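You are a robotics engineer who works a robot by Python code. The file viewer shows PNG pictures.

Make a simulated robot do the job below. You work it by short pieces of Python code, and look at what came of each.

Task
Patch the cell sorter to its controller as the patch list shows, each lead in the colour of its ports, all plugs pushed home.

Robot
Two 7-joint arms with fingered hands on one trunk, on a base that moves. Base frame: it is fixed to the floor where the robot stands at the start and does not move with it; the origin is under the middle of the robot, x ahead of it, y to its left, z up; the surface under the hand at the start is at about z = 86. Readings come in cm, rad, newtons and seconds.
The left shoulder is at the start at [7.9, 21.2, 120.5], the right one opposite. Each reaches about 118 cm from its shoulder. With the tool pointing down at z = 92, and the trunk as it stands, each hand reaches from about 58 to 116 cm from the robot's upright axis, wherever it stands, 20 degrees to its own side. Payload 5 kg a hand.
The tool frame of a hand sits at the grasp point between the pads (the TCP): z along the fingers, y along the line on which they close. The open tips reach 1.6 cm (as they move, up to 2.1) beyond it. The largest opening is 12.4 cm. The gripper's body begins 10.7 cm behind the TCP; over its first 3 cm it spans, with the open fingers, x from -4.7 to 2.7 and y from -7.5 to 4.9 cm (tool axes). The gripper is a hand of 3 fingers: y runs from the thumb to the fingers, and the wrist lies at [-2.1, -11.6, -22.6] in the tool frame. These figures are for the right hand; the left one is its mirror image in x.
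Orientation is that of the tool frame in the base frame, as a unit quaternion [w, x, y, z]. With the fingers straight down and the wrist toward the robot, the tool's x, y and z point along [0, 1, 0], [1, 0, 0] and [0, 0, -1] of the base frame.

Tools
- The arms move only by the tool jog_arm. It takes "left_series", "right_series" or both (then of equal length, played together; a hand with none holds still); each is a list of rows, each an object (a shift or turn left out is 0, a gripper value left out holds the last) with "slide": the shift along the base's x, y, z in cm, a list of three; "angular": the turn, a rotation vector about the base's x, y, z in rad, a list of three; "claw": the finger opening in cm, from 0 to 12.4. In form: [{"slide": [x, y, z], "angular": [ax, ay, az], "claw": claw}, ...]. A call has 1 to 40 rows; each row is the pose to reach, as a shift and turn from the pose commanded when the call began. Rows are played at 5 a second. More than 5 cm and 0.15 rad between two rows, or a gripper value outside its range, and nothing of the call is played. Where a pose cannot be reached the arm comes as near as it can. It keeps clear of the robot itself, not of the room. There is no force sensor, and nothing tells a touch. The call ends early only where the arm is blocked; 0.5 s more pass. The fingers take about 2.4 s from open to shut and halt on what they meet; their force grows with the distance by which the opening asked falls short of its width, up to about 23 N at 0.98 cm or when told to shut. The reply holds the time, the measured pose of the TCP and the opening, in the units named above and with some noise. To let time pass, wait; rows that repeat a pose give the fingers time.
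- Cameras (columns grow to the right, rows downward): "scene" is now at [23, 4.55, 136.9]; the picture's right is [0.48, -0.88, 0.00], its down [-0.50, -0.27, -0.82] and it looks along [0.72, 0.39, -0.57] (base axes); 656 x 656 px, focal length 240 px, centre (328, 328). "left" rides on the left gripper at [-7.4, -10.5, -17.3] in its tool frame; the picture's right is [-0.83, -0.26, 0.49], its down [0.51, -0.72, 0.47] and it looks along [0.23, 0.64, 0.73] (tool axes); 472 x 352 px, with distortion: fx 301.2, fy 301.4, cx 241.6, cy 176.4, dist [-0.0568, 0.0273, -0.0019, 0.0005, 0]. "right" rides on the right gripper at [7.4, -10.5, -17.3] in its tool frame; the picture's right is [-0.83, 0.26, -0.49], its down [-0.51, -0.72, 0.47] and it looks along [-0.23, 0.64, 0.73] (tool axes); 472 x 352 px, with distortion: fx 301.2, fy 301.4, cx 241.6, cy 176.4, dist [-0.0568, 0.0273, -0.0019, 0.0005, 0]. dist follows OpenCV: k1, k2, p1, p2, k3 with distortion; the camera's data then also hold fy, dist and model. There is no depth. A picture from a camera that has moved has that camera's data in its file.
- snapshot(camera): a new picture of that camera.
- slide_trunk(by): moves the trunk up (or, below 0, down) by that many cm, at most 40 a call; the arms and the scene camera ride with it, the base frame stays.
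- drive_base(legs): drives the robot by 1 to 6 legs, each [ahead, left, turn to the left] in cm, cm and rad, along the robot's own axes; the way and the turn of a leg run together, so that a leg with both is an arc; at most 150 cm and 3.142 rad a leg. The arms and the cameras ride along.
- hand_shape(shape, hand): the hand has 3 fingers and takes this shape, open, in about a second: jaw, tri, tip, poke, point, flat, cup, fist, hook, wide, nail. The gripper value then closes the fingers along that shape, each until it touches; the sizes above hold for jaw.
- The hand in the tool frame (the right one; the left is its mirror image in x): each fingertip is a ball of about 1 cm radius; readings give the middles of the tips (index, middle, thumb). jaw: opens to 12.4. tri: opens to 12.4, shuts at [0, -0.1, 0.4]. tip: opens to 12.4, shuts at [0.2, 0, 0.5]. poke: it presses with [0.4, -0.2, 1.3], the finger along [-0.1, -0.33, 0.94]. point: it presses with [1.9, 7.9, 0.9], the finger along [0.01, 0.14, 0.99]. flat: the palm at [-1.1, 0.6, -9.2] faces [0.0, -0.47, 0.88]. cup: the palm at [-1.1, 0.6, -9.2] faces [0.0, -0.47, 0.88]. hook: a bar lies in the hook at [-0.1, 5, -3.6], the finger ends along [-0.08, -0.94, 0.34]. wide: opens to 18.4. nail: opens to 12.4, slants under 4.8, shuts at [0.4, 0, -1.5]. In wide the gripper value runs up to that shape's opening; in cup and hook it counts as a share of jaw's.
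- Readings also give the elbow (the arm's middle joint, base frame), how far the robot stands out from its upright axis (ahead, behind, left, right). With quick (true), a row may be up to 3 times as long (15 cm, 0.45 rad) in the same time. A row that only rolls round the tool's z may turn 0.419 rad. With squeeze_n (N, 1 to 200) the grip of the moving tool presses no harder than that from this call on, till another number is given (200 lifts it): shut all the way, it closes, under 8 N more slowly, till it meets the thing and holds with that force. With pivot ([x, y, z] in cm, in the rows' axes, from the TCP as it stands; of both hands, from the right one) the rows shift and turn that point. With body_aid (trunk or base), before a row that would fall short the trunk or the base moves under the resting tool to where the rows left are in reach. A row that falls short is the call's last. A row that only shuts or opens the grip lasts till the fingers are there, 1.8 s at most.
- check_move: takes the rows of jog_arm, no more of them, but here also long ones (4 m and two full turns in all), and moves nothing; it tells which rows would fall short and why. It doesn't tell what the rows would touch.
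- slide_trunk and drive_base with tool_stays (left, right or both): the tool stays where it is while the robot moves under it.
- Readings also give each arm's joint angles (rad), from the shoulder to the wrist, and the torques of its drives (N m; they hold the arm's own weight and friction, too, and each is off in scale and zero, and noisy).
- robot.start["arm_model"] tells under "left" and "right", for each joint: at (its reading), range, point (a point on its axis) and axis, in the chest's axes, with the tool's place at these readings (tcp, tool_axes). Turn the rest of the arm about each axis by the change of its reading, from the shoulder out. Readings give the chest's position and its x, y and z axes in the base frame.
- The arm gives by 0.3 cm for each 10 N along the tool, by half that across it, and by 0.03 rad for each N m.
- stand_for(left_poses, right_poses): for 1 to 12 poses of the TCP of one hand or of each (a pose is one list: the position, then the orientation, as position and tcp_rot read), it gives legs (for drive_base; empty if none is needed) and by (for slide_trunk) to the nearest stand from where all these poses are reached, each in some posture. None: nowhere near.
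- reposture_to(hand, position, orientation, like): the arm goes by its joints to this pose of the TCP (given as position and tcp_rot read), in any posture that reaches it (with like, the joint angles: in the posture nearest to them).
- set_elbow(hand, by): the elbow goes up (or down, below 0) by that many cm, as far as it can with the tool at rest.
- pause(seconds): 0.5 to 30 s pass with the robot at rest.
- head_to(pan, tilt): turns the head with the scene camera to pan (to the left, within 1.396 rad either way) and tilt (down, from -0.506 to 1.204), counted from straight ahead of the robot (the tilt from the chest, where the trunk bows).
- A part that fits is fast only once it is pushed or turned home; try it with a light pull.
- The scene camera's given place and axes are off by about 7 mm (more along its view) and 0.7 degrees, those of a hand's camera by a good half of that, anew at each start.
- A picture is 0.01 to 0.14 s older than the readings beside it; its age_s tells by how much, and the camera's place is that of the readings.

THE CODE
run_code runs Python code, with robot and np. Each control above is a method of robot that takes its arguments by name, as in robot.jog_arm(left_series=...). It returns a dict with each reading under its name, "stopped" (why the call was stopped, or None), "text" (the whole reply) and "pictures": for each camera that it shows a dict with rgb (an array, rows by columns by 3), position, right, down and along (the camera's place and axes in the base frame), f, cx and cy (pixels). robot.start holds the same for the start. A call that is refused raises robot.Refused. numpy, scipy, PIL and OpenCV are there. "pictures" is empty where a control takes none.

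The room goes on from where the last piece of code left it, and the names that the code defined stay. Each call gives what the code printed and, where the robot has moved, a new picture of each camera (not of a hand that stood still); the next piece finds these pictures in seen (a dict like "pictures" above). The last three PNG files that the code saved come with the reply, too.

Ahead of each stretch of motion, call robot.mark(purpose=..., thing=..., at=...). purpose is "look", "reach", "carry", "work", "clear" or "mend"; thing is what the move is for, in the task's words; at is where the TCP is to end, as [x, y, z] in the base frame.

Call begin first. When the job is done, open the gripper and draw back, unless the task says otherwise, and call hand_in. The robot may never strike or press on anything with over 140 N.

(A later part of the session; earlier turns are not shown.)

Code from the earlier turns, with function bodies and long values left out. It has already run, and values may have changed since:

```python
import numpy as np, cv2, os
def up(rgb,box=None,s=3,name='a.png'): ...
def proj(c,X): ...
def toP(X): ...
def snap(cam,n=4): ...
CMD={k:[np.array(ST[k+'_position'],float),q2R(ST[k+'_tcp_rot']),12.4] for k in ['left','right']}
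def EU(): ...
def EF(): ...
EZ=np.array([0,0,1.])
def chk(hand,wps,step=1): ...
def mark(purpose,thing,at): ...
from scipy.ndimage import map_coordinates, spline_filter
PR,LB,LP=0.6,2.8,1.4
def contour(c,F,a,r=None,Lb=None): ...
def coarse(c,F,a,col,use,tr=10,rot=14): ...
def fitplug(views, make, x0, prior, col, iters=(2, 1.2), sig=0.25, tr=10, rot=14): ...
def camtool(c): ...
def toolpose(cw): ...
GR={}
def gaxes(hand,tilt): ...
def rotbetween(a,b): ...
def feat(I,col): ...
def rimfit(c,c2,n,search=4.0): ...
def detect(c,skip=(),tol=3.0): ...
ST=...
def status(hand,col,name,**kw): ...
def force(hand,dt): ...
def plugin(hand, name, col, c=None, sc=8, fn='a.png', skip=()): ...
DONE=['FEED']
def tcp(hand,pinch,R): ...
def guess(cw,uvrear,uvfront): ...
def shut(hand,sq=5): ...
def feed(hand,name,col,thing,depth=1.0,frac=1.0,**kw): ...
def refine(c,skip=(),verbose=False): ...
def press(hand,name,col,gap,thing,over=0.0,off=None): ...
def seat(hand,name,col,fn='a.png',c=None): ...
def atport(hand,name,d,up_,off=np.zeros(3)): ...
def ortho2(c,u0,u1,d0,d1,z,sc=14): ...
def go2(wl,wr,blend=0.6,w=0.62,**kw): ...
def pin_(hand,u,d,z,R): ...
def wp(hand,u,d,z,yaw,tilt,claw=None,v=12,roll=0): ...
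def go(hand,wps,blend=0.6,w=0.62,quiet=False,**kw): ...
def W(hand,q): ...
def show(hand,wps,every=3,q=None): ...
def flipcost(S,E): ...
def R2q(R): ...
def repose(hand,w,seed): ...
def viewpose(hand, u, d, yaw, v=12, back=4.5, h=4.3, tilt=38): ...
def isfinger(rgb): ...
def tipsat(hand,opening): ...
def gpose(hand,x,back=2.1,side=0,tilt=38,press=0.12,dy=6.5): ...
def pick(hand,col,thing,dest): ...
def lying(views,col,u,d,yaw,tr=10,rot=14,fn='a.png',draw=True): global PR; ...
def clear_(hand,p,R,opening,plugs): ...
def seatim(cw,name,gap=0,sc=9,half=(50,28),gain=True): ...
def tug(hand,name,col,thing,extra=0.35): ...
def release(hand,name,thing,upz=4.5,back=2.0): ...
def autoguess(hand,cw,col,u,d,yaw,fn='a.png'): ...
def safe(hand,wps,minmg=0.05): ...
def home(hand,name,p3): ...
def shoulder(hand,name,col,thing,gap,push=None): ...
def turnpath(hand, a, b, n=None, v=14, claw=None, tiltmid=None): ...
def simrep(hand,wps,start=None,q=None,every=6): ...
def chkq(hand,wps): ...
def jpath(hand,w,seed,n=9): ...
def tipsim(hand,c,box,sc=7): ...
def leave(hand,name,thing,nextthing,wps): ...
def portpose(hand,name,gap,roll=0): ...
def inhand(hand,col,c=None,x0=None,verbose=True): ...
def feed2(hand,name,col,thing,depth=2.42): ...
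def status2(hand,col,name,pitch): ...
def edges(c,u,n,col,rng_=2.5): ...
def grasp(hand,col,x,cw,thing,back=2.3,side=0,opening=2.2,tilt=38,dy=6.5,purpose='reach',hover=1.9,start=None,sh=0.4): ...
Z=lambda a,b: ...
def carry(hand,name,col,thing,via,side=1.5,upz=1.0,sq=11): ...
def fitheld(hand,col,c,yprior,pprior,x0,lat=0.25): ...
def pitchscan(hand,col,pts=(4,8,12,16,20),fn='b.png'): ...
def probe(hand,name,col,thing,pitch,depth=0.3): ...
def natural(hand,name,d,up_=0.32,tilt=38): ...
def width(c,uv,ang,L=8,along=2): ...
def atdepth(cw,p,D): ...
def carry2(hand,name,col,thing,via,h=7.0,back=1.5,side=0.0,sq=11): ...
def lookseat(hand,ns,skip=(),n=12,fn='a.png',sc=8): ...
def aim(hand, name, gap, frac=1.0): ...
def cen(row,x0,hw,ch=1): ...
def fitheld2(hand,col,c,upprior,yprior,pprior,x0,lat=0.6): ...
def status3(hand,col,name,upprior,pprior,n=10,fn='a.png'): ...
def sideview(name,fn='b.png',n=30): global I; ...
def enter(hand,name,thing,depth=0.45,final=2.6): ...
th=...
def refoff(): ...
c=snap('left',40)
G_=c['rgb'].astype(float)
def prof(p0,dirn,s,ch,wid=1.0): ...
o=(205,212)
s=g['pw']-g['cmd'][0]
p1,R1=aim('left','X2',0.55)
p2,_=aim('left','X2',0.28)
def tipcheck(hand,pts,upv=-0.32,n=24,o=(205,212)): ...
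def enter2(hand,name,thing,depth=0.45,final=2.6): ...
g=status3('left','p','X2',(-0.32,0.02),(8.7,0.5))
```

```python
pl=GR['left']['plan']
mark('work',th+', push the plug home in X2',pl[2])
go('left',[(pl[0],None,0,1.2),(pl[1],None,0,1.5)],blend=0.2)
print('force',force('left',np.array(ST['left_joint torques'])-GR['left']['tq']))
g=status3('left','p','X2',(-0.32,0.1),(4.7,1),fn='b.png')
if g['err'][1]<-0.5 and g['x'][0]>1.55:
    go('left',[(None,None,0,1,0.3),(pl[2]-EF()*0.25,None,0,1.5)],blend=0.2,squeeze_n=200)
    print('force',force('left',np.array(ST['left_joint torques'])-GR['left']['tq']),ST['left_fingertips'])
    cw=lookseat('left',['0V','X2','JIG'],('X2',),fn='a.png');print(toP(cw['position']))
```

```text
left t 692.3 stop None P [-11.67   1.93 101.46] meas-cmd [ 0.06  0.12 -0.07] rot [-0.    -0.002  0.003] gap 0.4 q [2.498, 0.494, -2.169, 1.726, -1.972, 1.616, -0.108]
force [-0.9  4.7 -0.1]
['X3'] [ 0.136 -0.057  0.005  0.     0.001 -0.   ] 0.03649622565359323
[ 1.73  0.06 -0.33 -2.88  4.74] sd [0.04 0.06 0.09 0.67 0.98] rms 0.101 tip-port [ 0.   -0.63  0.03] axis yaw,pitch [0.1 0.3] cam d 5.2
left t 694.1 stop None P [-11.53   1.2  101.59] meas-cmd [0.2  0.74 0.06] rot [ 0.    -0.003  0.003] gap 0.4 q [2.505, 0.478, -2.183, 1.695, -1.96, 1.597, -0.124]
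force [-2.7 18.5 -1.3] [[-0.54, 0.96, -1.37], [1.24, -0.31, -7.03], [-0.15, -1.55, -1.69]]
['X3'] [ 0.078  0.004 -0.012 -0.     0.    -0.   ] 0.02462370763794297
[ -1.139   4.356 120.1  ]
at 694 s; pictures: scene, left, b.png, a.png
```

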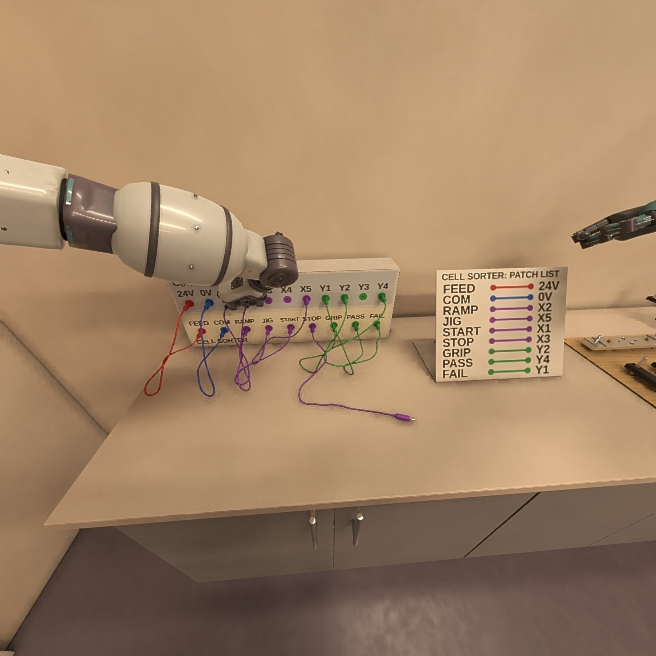

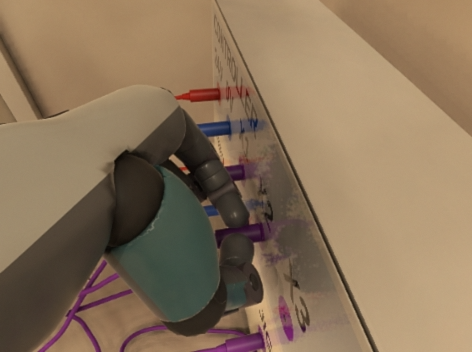

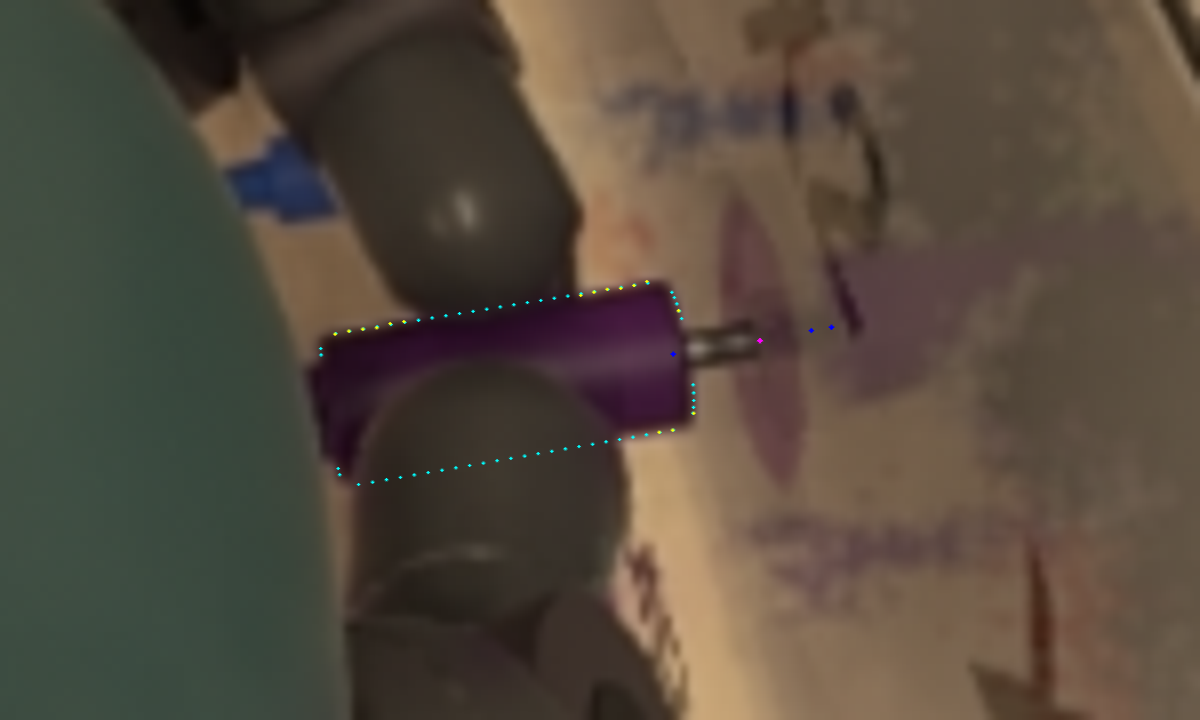

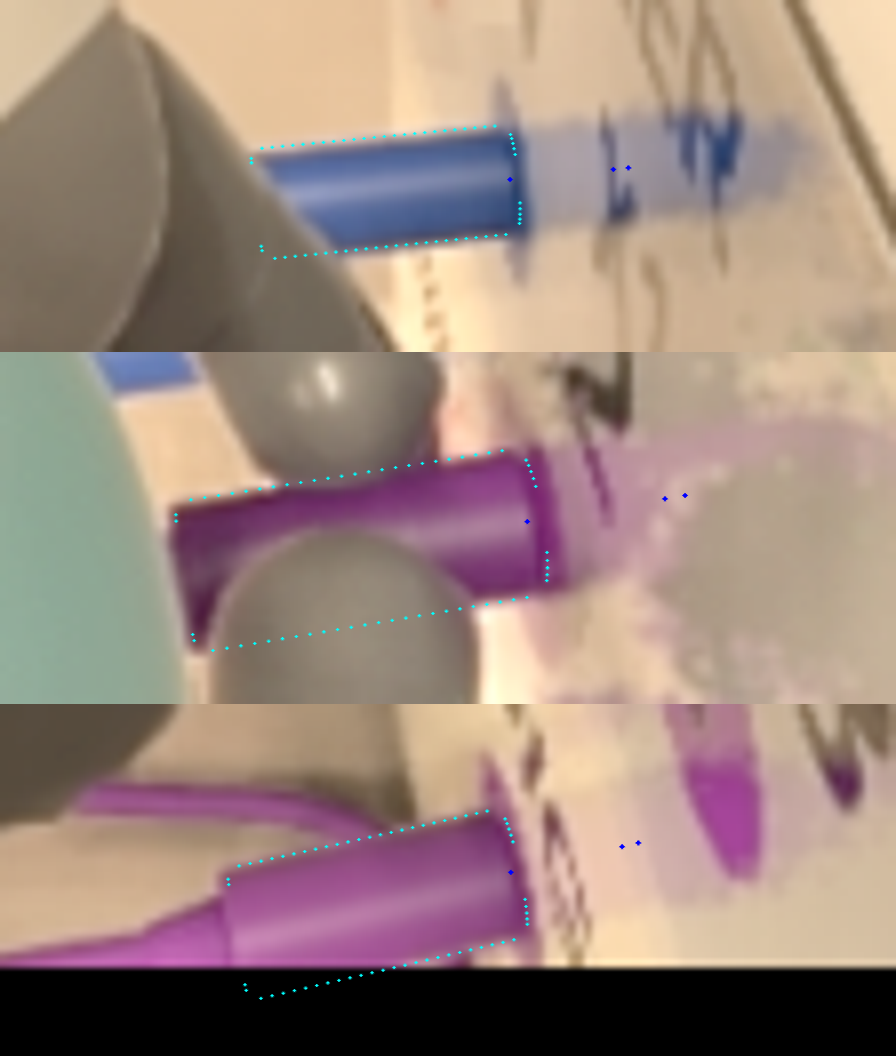

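```python
im_=tug('left','X2','p',th,0.4)
cw=lookseat('left',['24V','X2','JIG'],('X2',),n=20)
```

```text
left t 695.4 stop None P [-11.58   1.27 101.42] meas-cmd [ 0.15 -0.33 -0.11] rot [-0.002 -0.005  0.002] gap 0.28 q [2.508, 0.483, -2.182, 1.71, -1.963, 1.602, -0.115]
pull force [-1.4 -3.3 -3.8]
['X3'] [-0.012  0.034 -0.014 -0.    -0.     0.   ] 0.011870438176686093
['X3'] [-0.012  0.034 -0.014 -0.    -0.     0.   ] 0.011778080464978302
at 695 s; pictures: scene, a.png
```

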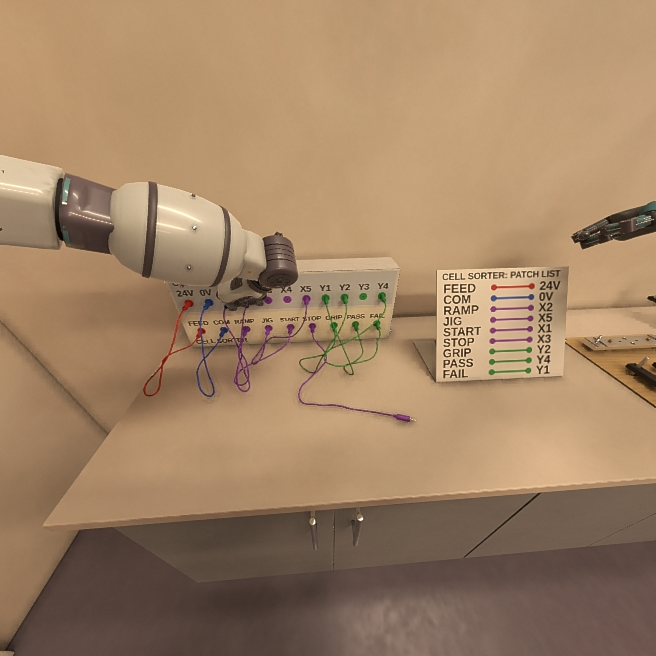

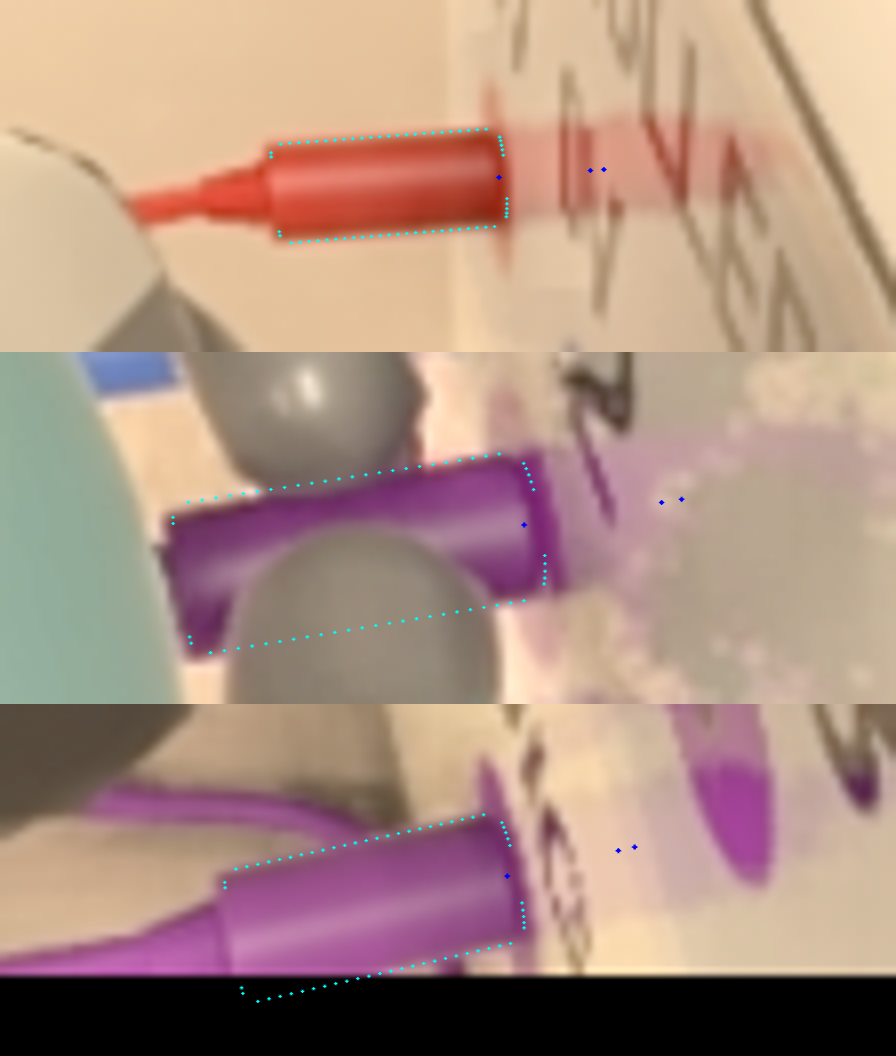

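```python
DONE.append('X2')
V=viewpose('left',27.9,31.1,-106)
Wl=[wp('left',-8,13,108,-15,36,2.4,14),wp('left',6,21,104,-58,38,2.4,16),wp('left',19,28,96,-97,38,2.4,16),V]
thn='purple lead for STOP, second plug'
ok=leave('left','X2',th,thn,Wl)
if ok:
    th=thn;cw=refine(snap('left',6),verbose=True);x=autoguess('left',cw,'p',27.9,31.1,-106,fn='b.png')
    cr=snap('right',10);up(cr['rgb'],(40,190,240,352),5,'a.png')
```

```text
28 rows; every row is in reach
left fingertips at the last pose, as now bent (base frame): [[70.8, 23.2, 90.5], [68.8, 28.0, 93.9], [68.1, 23.1, 90.6]]
sim: err 0.0 margin 0.17 |q2| range 0.52 0.78 elbow z min 102 q end [ 1.61  0.59 -1.43  2.21 -2.61  1.05 -1.36]
left t 703.2 stop None P [24.24 29.98 88.94] meas-cmd [-0.02  0.04 -0.11] rot [0.    0.    0.002] gap 2.4 q [2.173, 0.515, -2.026, 2.213, -2.749, 0.81, -0.78]
front face u,d,yaw [  29.13   31.58 -108.04] sd [0.01 0.01 0.25] rms 0.23 n [60] edge excess px [0.09 0.09]
at 703 s; pictures: scene, left, b.png, a.png
```

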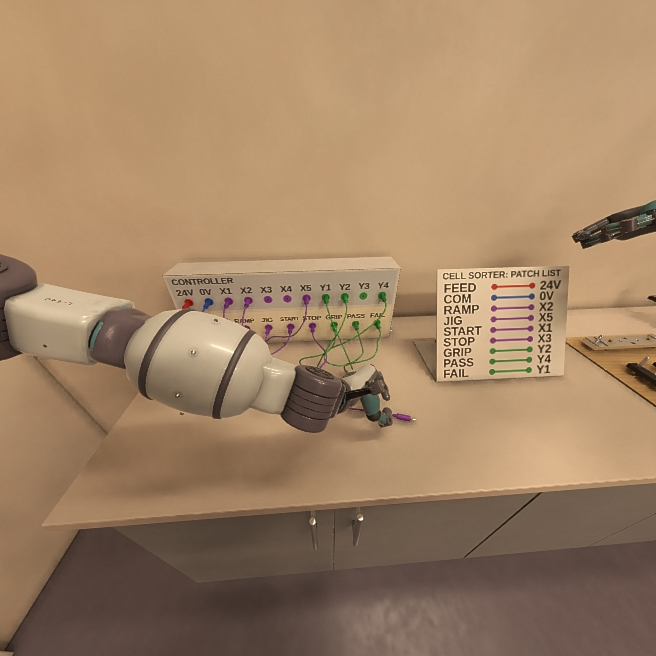

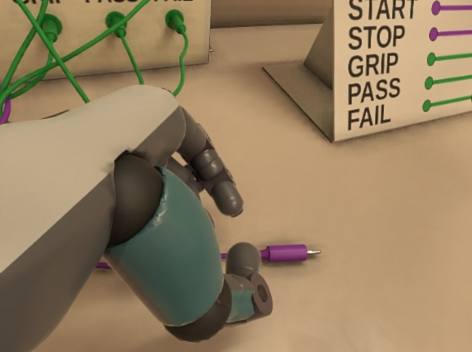

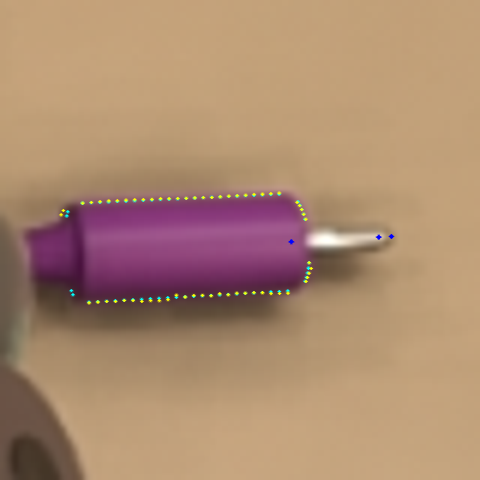

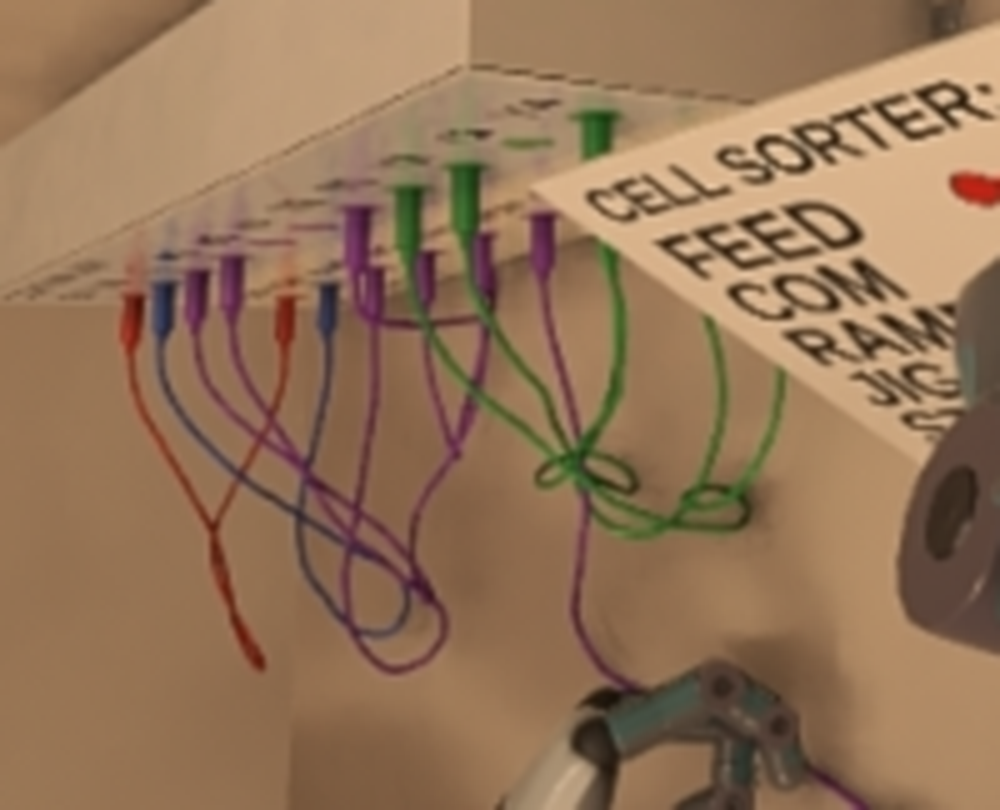

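```python
if grasp('left','p',x,cw,th,back=2.35,opening=2.2): pick('left','p',th,'X3')
```

```text
left t 705.1 stop None P [27.61 30.84 85.52] meas-cmd [-0.05 -0.06 -0.01] rot [0.003 0.001 0.001] gap 2.37 q [2.089, 0.44, -2.023, 2.15, -2.805, 0.813, -0.777]
off [ 0.08 -0.06  0.05] dz -0.01 [[-0.51, 2.14, -1.54], [1.27, -0.42, -5.72], [-0.37, -2.07, -1.73]]
shut: t 705.9 gap 1.27 [[-0.67, 1.44, -1.47], [1.27, -0.42, -5.72], [-0.42, -1.77, -1.74]]
left t 707.1 stop None P [27.65 30.74 87.72] meas-cmd [-0.01 -0.16 -0.01] rot [ 0.003 -0.002  0.002] gap 0.6 q [2.124, 0.445, -2.009, 2.169, -2.761, 0.82, -0.789]
in hand: ahead,y,up,yaw,pitch [ 2.2   0.13 -0.31 -6.91 -4.07] sd [0.02 0.02 0.03 0.4  0.96] rms 0.12 n 25 tips [[-0.57, 1.09, -1.49], [-0.3, -1.73, -1.69]]
at 707 s; pictures: scene, left, a.png
```

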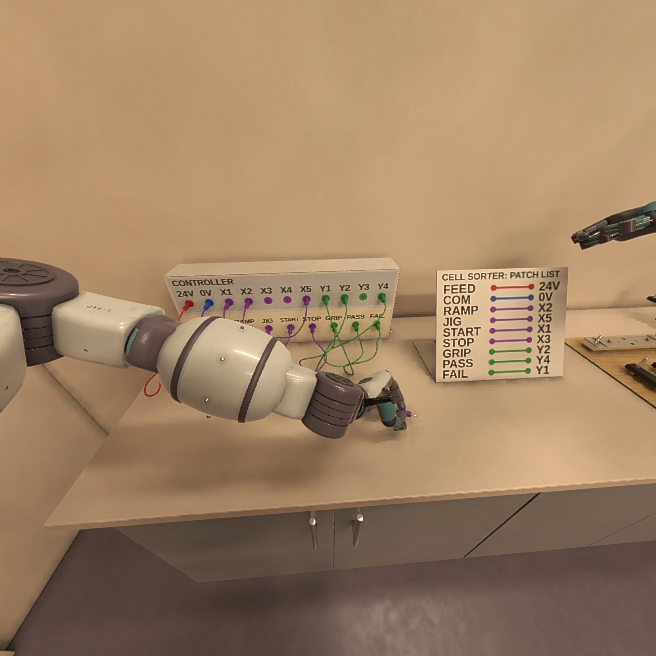

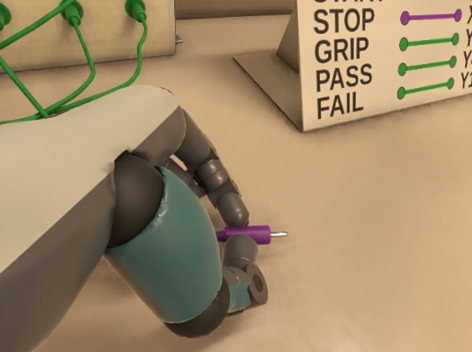

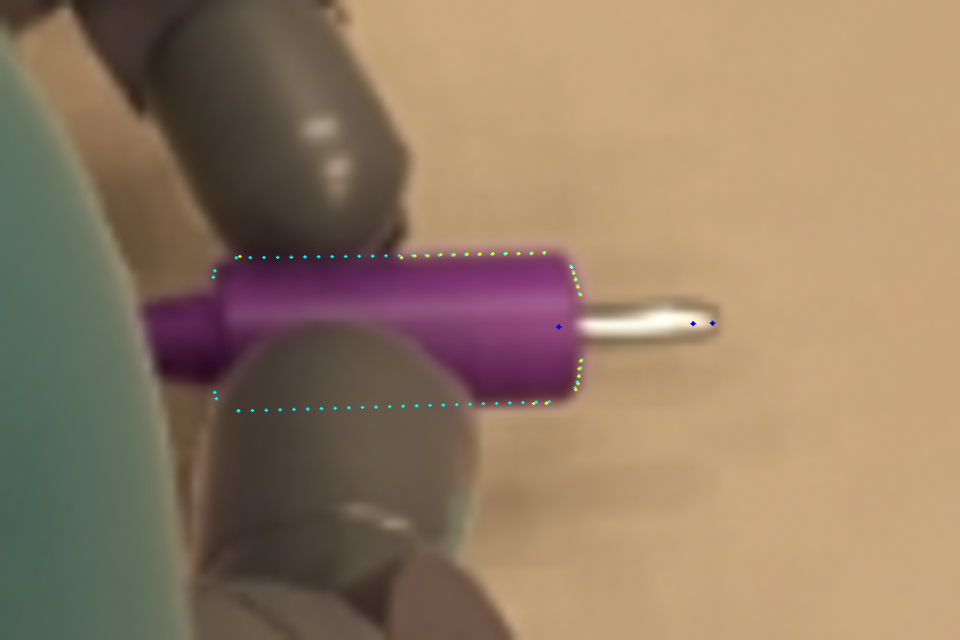

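```python
via=[wp('left',24,29,95,-97,38,0,10),wp('left',12,24,103,-62,38,0,14),wp('left',0,17,106,-22,38,0,14)]
g=carry('left','X3','p',th,via,side=0.5,upz=1.0)
if g is not None:
    tipcheck('left',(-2,2,6,10,14));sideview('X3');print(refoff())
```

```text
26 rows; every row is in reach
left fingertips at the last pose, as now bent (base frame): [[84.7, 60.1, 102.9], [81.1, 56.8, 105.7], [85.5, 57.3, 102.9]]
sim: err 0.0 margin 0.16 |q2| range 0.42 0.67 elbow z min 109 q end [ 2.43  0.42 -2.07  1.74 -2.    1.76  0.06]
left t 712.6 stop None P [ -5.99   4.21 101.41] meas-cmd [-0.03  0.01 -0.05] rot [0.001 0.003 0.002] gap 0.38 q [2.414, 0.429, -2.046, 1.747, -2.009, 1.784, 0.051]
in hand: ahead,y,up,yaw,pitch [ 2.24  0.12 -0.31 -6.9   0.79] sd [0.01 0.02 0.03 0.4  0.95] rms 0.1 n 20 tips [[-0.58, 1.01, -1.35], [-0.21, -1.59, -1.65]]
['X3', 'X4'] [ 0.032 -0.019 -0.01   0.     0.    -0.   ] 0.02125798439180926
tip-port u,d,z [ 0.02  1.12 -0.08] axis yaw,pitch [0.1 0.7] tool(cam)-cmd [ 0.05 -0.02 -0.02]
[ 2.26  0.15 -0.32 -6.16 -1.99] rms 0.13 tip [287.37 232.41] rear [224.95 228.26]
[ 2.24  0.12 -0.32 -7.73  2.  ] rms 0.084 tip [288.47 231.99] rear [224.95 228.77]
[  2.24   0.12  -0.32 -10.15   6.  ] rms 0.081 tip [289.61 231.93] rear [225.35 228.82]
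[  2.25   0.12  -0.32 -12.72   9.99] rms 0.122 tip [290.67 231.91] rear [225.3  228.56]
[  2.29   0.16  -0.32 -16.83  14.  ] rms 0.232 tip [291.57 232.56] rear [225.41 227.83]
tip cols from 287
[[ 70  74  99 103 101 100  99  99  97  96]
 [ 75  71  97 103 102 100 100  98  96  96]
 [ 72  75  98 103 102 101 100  97  96  96]
 [ 92 103 105 104 103 101 100  98  96  96]
 [114 112 104 102 101 101 100 100 101 100]]
rear cols from 222
[[107 104  91  41  15  14  15]
 [107 106  85  34  14  15  16]]
predicted pin [ 94.2  244.85] relief [ 93.5  260.06] port [ 94.24 238.65]
 pin [(242, (94.1, 19.0)), (243, (94.11, 23.5)), (244, (94.09, 20.5)), (245, (94.17, 25.5)), (246, (94.21, 31.0))]
 relief [(257, (92.62, 6.5)), (258, (91.55, 3.0)), (259, (95.0, 0.8)), (260, (94.33, 3.7)), (261, (92.3, 6.5))]
[-0.08  1.02  0.01]
at 713 s; pictures: scene, left, a.png, c.png, b.png
```

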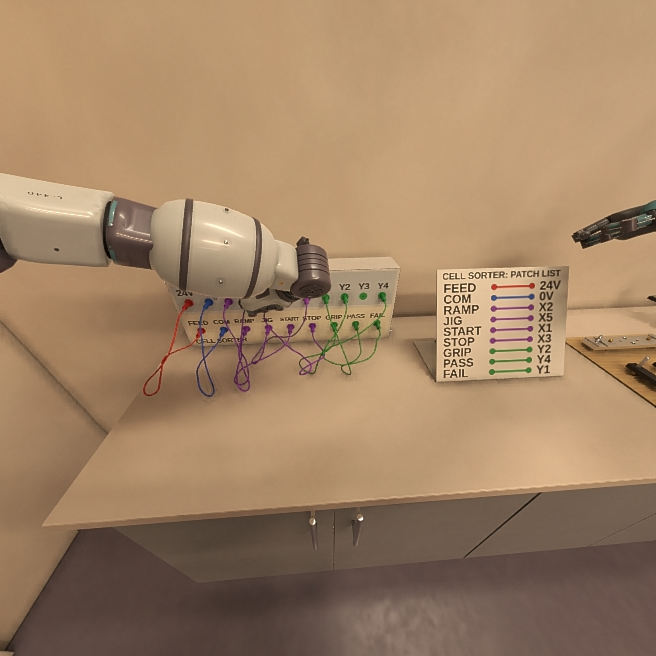

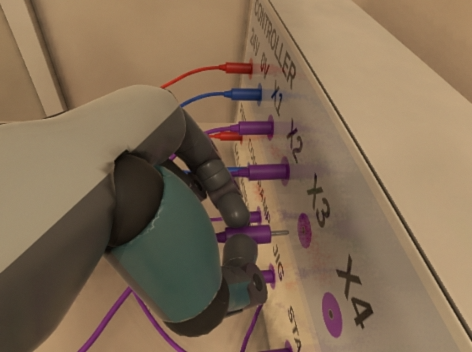

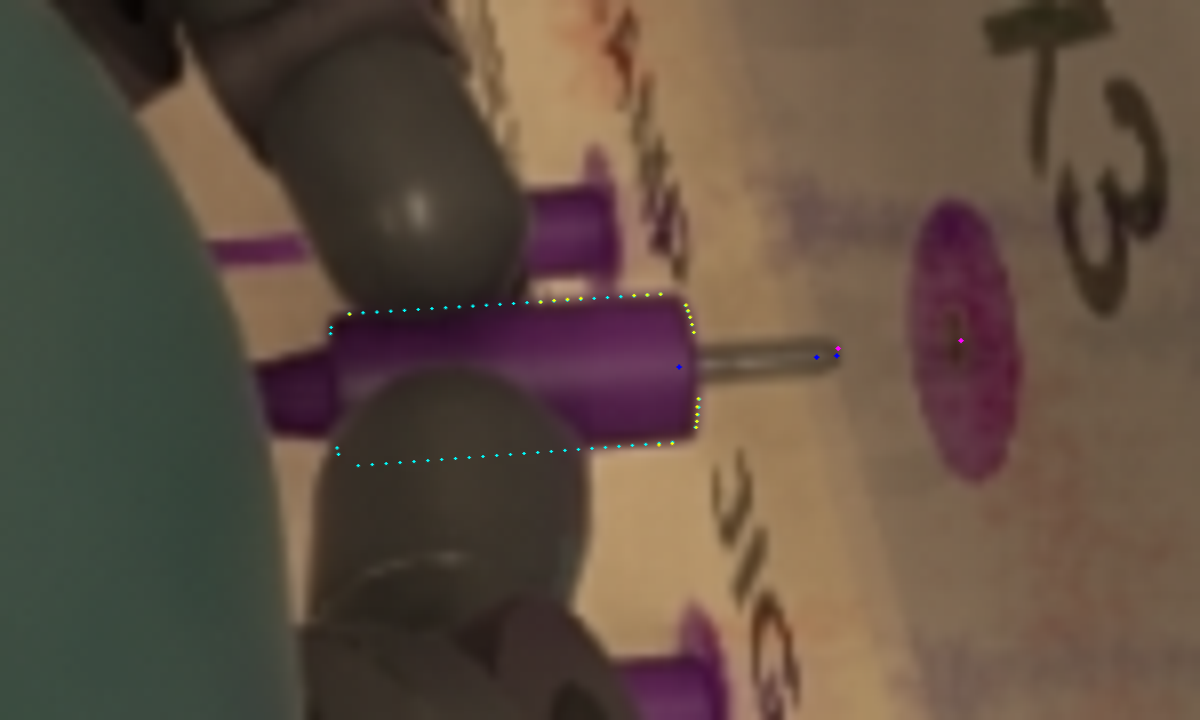

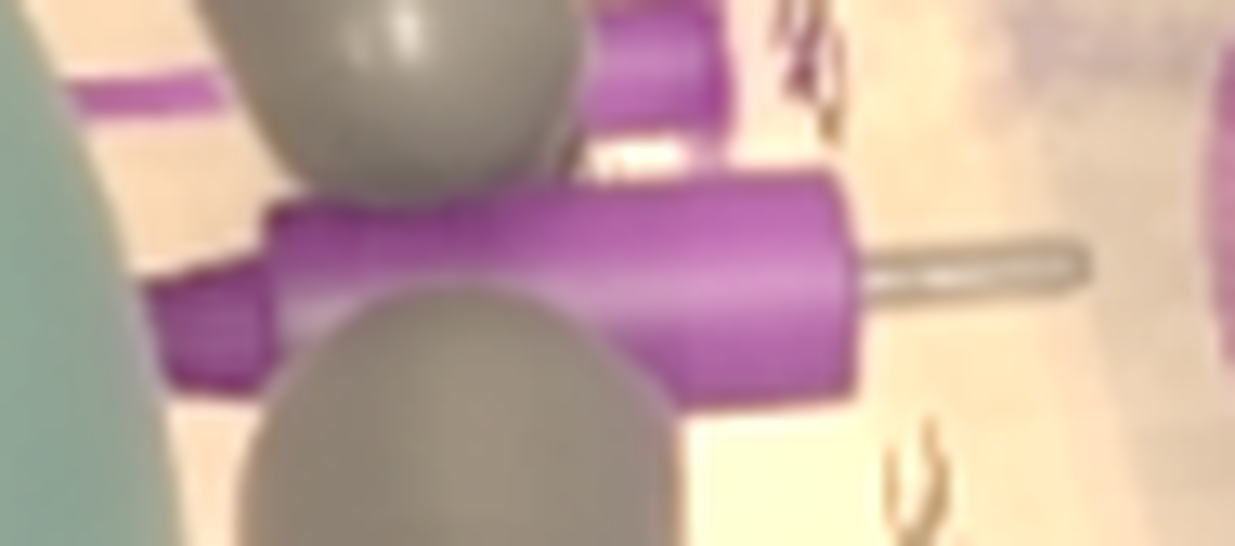

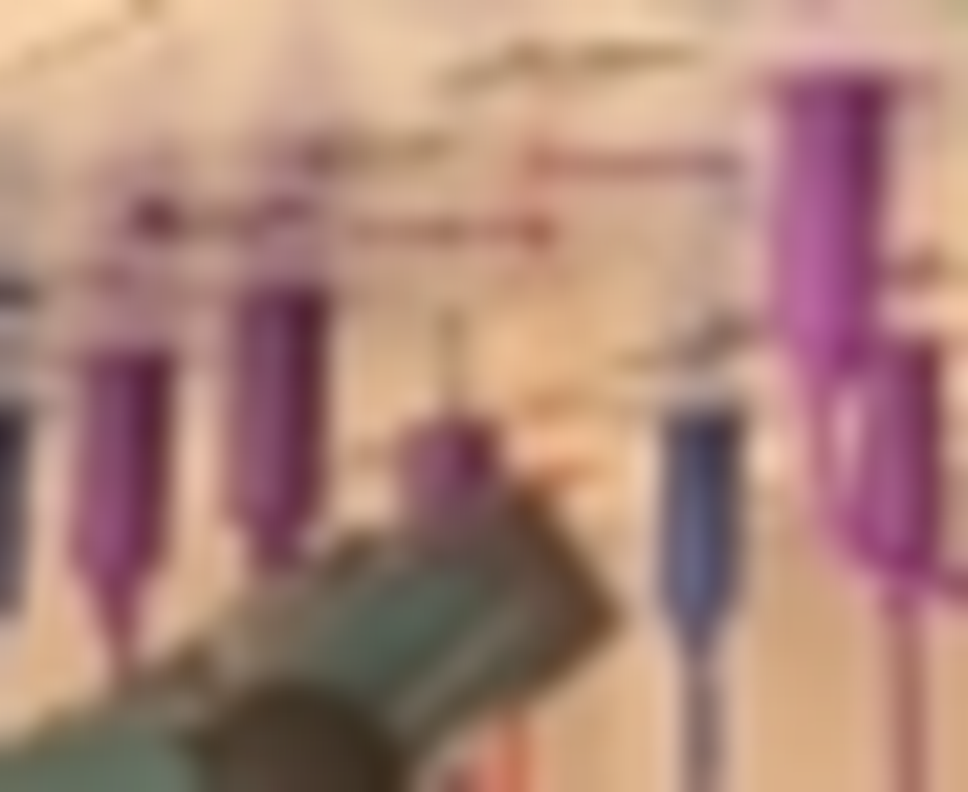

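```python
g=status3('left','p','X3',(-0.32,0.02),(0.8,0.1))
s=g['pw']-g['cmd'][0];p2,R1=aim('left','X3',0.3)
mark('work',th+', push the plug home in X3',p2)
go('left',[(p2+0.5*s,R1,0,1.5)],blend=0.15,w=0.25)
g=status3('left','p','X3',(-0.32,0.02),(0.8,0.1),n=16,fn='b.png')
if np.hypot(g['err'][0],g['err'][2])<0.14:
    enter2('left','X3',th);g=status3('left','p','X3',(-0.32,0.02),(0.8,0.5))
```

```text
['X3', 'X4'] [ 0.032 -0.019 -0.01   0.     0.    -0.   ] 0.020978731271725337
[ 2.24  0.12 -0.32 -7.01  0.8 ] sd [0.01 0.02 0.02 0.48 0.1 ] rms 0.097 tip-port [ 0.03  1.12 -0.08] axis yaw,pitch [0.  0.7] cam d 8.0
left t 713.7 stop None P [ -5.93   3.44 101.52] meas-cmd [0.03 0.08 0.  ] rot [0.    0.005 0.002] gap 0.38 q [2.41, 0.422, -2.044, 1.723, -2.011, 1.777, 0.035]
['X3', 'X4'] [ 0.018  0.081  0.002 -0.     0.     0.   ] 0.0754724202964212
[ 2.24  0.12 -0.32 -7.06  0.8 ] sd [0.01 0.02 0.02 0.47 0.1 ] rms 0.086 tip-port [ 0.06  0.31 -0.02] axis yaw,pitch [-0.   0.6] cam d 7.2
left t 715.2 stop None P [ -5.98   2.57 101.56] meas-cmd [ 0.02 -0.04  0.04] rot [-0.001  0.003 -0.001] gap 0.43 q [2.407, 0.419, -2.046, 1.702, -2.016, 1.768, 0.023]
force [-0.7  2.1 -0.3]
['X3', 'X4'] [ 0.095  0.008 -0.052 -0.     0.001 -0.   ] 0.04658754812712118
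[ 2.24  0.12 -0.32 -6.78  0.84] sd [1.   0.03 0.02 0.96 0.5 ] rms 0.109 tip-port [-0.01 -0.45 -0.01] axis yaw,pitch [0.2 0.9] cam d 6.5
at 715 s; pictures: scene, left, b.png, a.png
```

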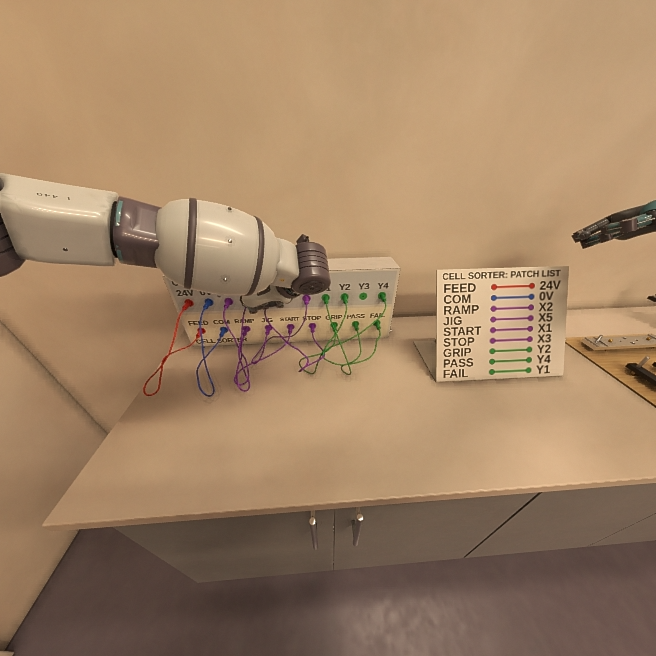

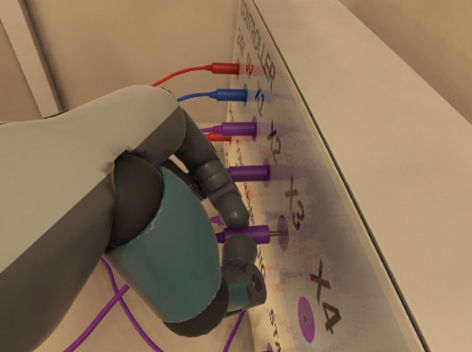

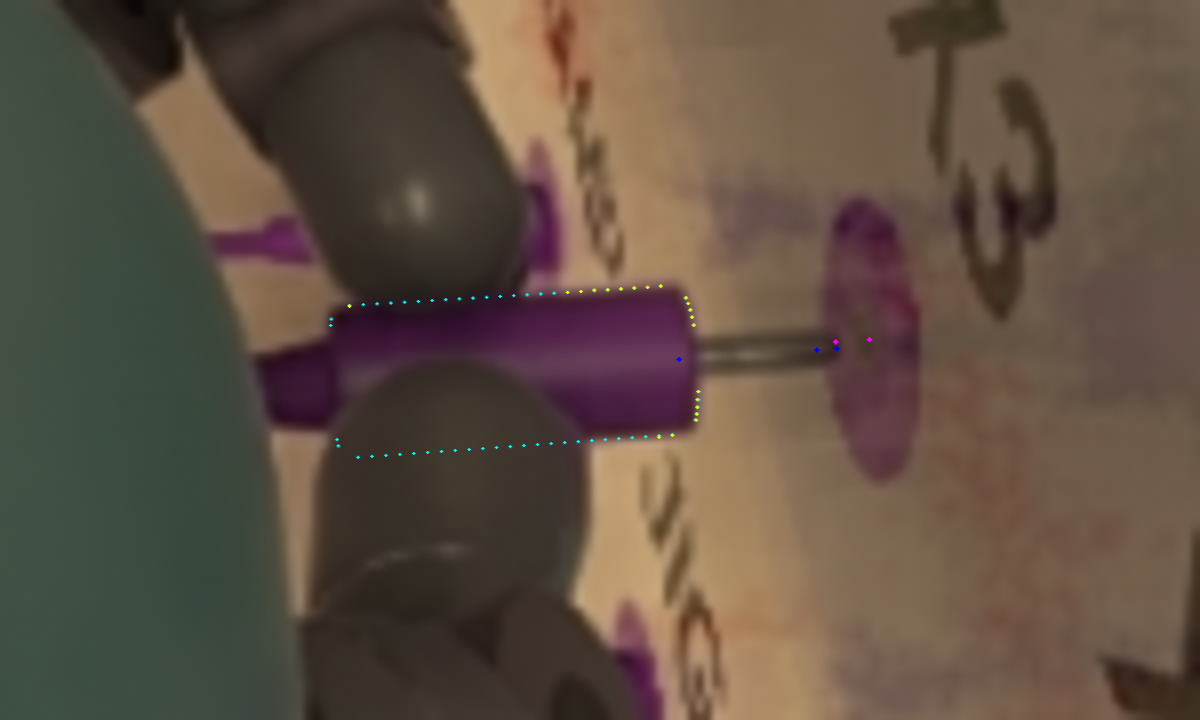

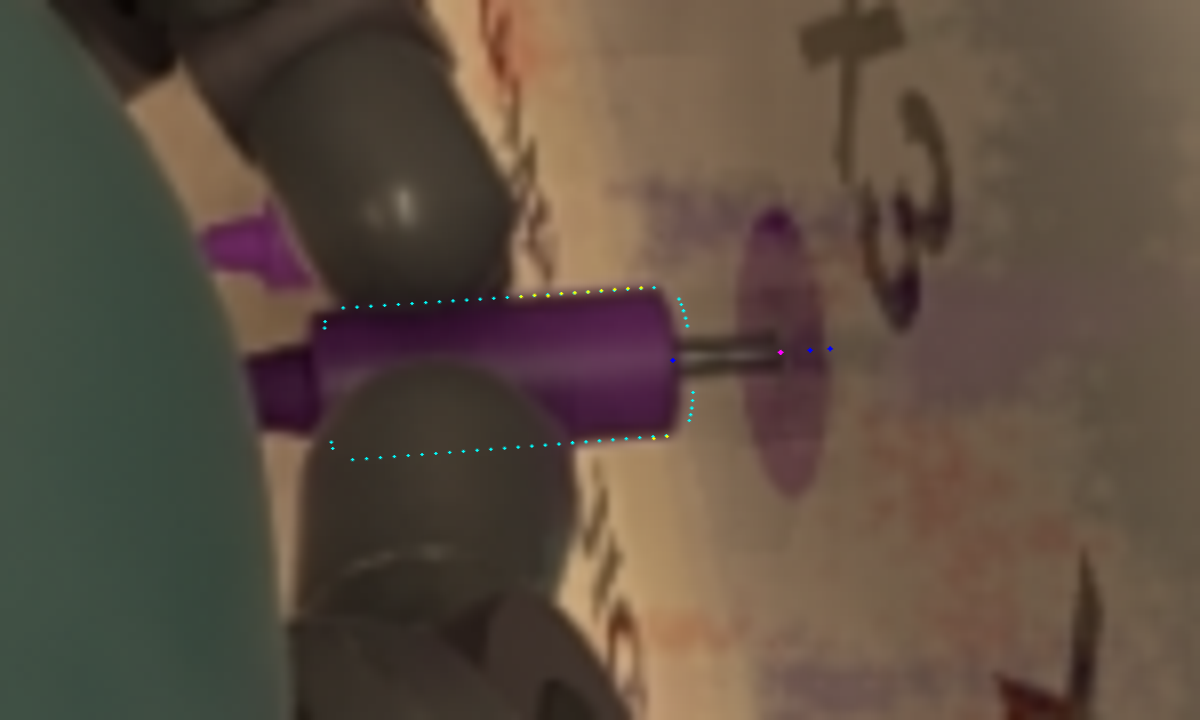

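```python
pl=GR['left']['plan'];pe=CMD['left'][0]+EF()*2.2
mark('work',th+', push the plug home in X3',pe)
go('left',[(pe,None,0,1.6)],blend=0.2,squeeze_n=200)
print('force',force('left',np.array(ST['left_joint torques'])-GR['left']['tq']),ST['left_fingertips'])
cw=lookseat('left',['0V','X1','X3'],('X3',),fn='a.png');print(toP(cw['position']))
```

```text
left t 717.3 stop None P [ -5.84   0.98 101.67] meas-cmd [0.15 0.57 0.15] rot [ 0.     0.003 -0.003] gap 0.27 q [2.4, 0.405, -2.044, 1.651, -2.023, 1.751, -0.012]
force [-3.  17.4  0.4] [[-0.6, 1.15, -1.21], [1.13, -0.32, -7.07], [-0.07, -1.5, -1.67]]
['X4'] [-0.045  0.01   0.001 -0.    -0.     0.   ] 0.015217281482307499
[  4.869   5.015 120.013]
at 717 s; pictures: scene, left, a.png
```

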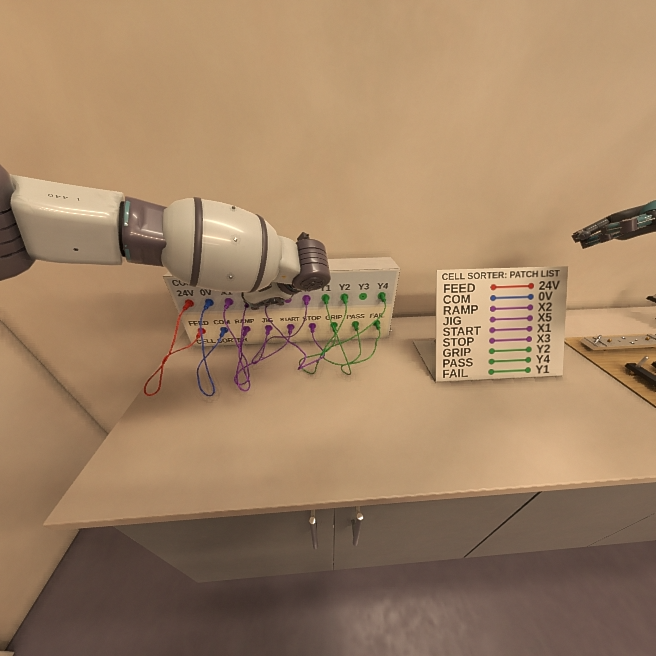

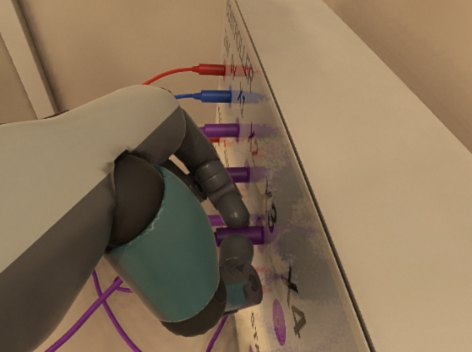

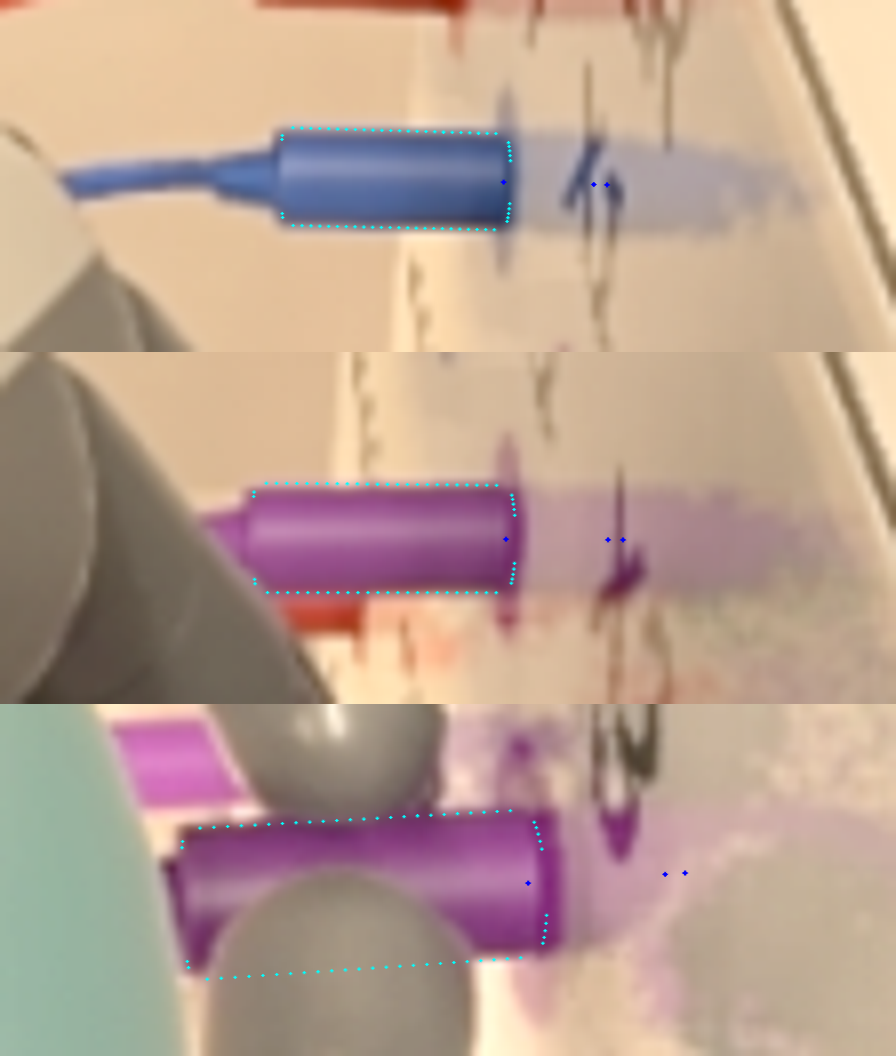

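```python
im_=tug('left','X3','p',th,0.4)
cw=lookseat('left',['24V','X1','X3'],('X3',),n=20)
```

```text
left t 718.4 stop None P [ -5.98   1.16 101.64] meas-cmd [ 0.01 -0.22  0.12] rot [-0.001  0.003 -0.001] gap 0.27 q [2.393, 0.405, -2.051, 1.66, -2.023, 1.747, 0.002]
pull force [-1.  -5.8 -2.6]
['X4'] [ 0.015  0.069 -0.034 -0.     0.     0.   ] 0.022839676058367786
['X4'] [ 0.015  0.069 -0.034 -0.     0.     0.   ] 0.02288327937617396
at 718 s; pictures: scene, a.png
```

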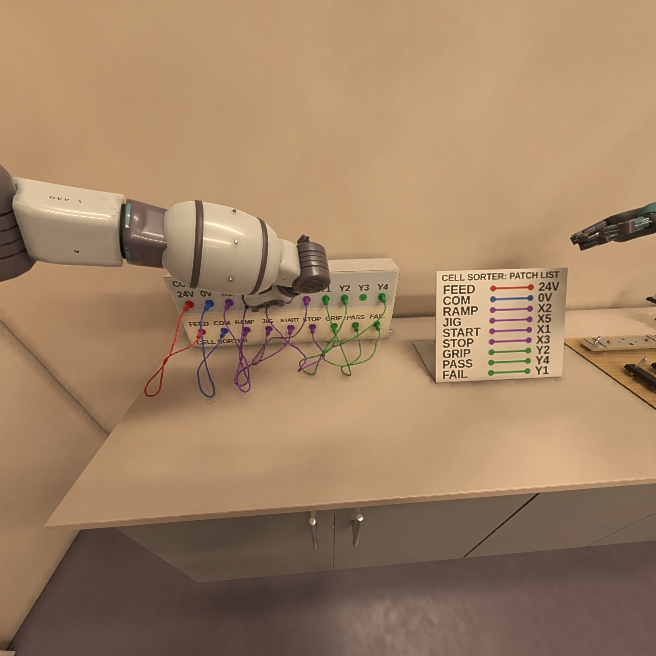

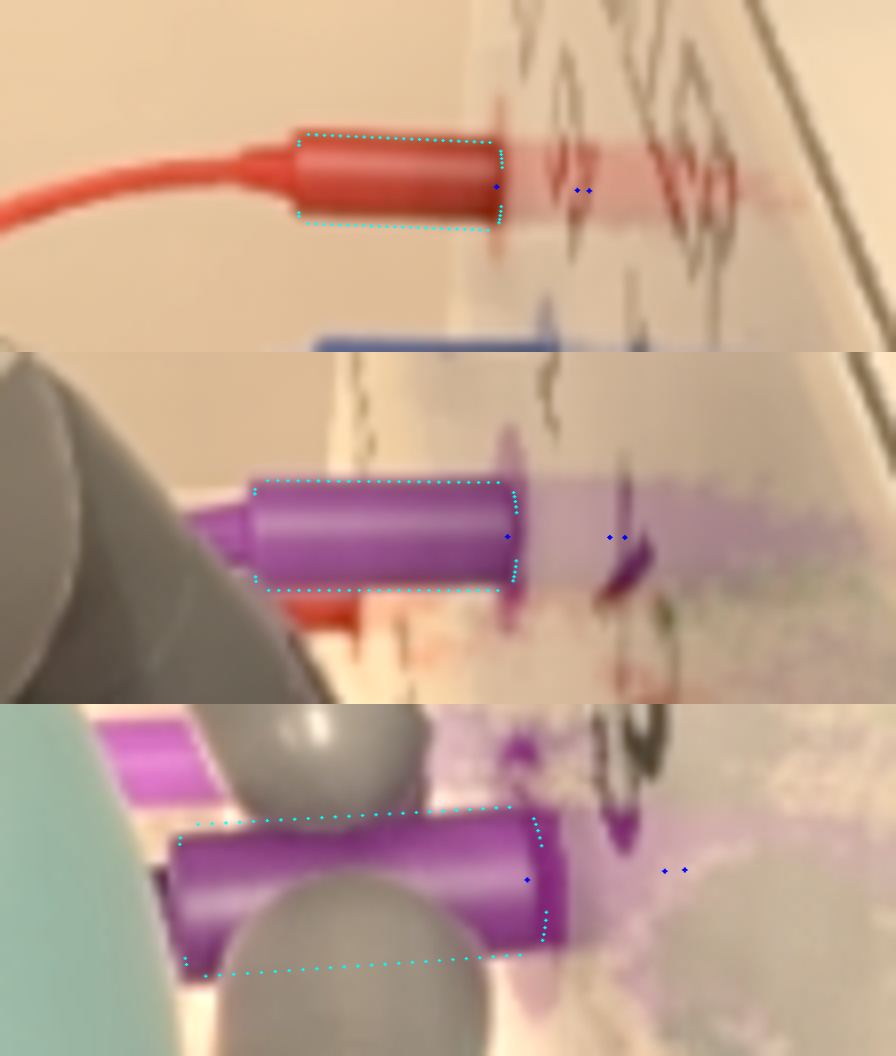

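```python
DONE.append('X3')
W0=release('left','X3',th)
Wl=[wp('left',-12,12,111,0,38,5,14),wp('left',-46,24,116,15,38,12.0,18)]
o_=show('left',W0+Wl,3);r=chk('left',W0+Wl)
```

```text
0 [ -6.   1. 102.] [ 2.4   0.41 -2.05  1.66 -2.02  1.75  0.  ] e 0.0 mg 0.26 elb [-29.  36. 133.] wr [  7.  15. 118.]
3 [ -6.   1. 102.] [ 2.4   0.41 -2.05  1.67 -2.02  1.75  0.  ] e 0.0 mg 0.26 elb [-29.  36. 133.] wr [  7.  16. 118.]
6 [ -6.   3. 105.] [ 2.46  0.43 -2.04  1.72 -1.98  1.77 -0.  ] e 0.0 mg 0.23 elb [-30.  37. 135.] wr [  7.  17. 122.]
9 [-10.   9. 108.] [ 2.53  0.58 -2.02  1.94 -2.01  1.8  -0.03] e 0.0 mg 0.21 elb [-37.  41. 137.] wr [  2.  24. 125.]
12 [-18.  13. 110.] [ 2.55  0.8  -1.98  2.1  -2.07  1.86 -0.1 ] e 0.0 mg 0.15 elb [-45.  46. 135.] wr [ -5.  28. 127.]
15 [-28.  17. 112.] [ 2.53  1.03 -1.91  2.18 -2.15  1.93 -0.22] e 0.0 mg 0.08 elb [-52.  53. 131.] wr [-14.  31. 128.]
18 [-38.  20. 113.] [ 2.46  1.25 -1.77  2.21 -2.24  1.97 -0.39] e 0.0 mg 0.04 elb [-58.  61. 127.] wr [-23.  33. 130.]
21 [-46.  23. 114.] [ 2.33  1.4  -1.59  2.2  -2.3   1.97 -0.53] e 0.0 mg 0.03 elb [-60.  68. 124.] wr [-30.  35. 131.]
22 [-46.  23. 115.] [ 2.3   1.41 -1.55  2.19 -2.31  1.97 -0.54] e 0.0 mg 0.03 elb [-60.  68. 123.] wr [-31.  35. 131.]
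23 rows; every row is in reach
left fingertips at the last pose, as now bent (base frame): [[54.6, 92.8, 115.9], [51.0, 89.0, 119.3], [55.6, 90.3, 115.9]]
at 718 s; pictures: scene
```

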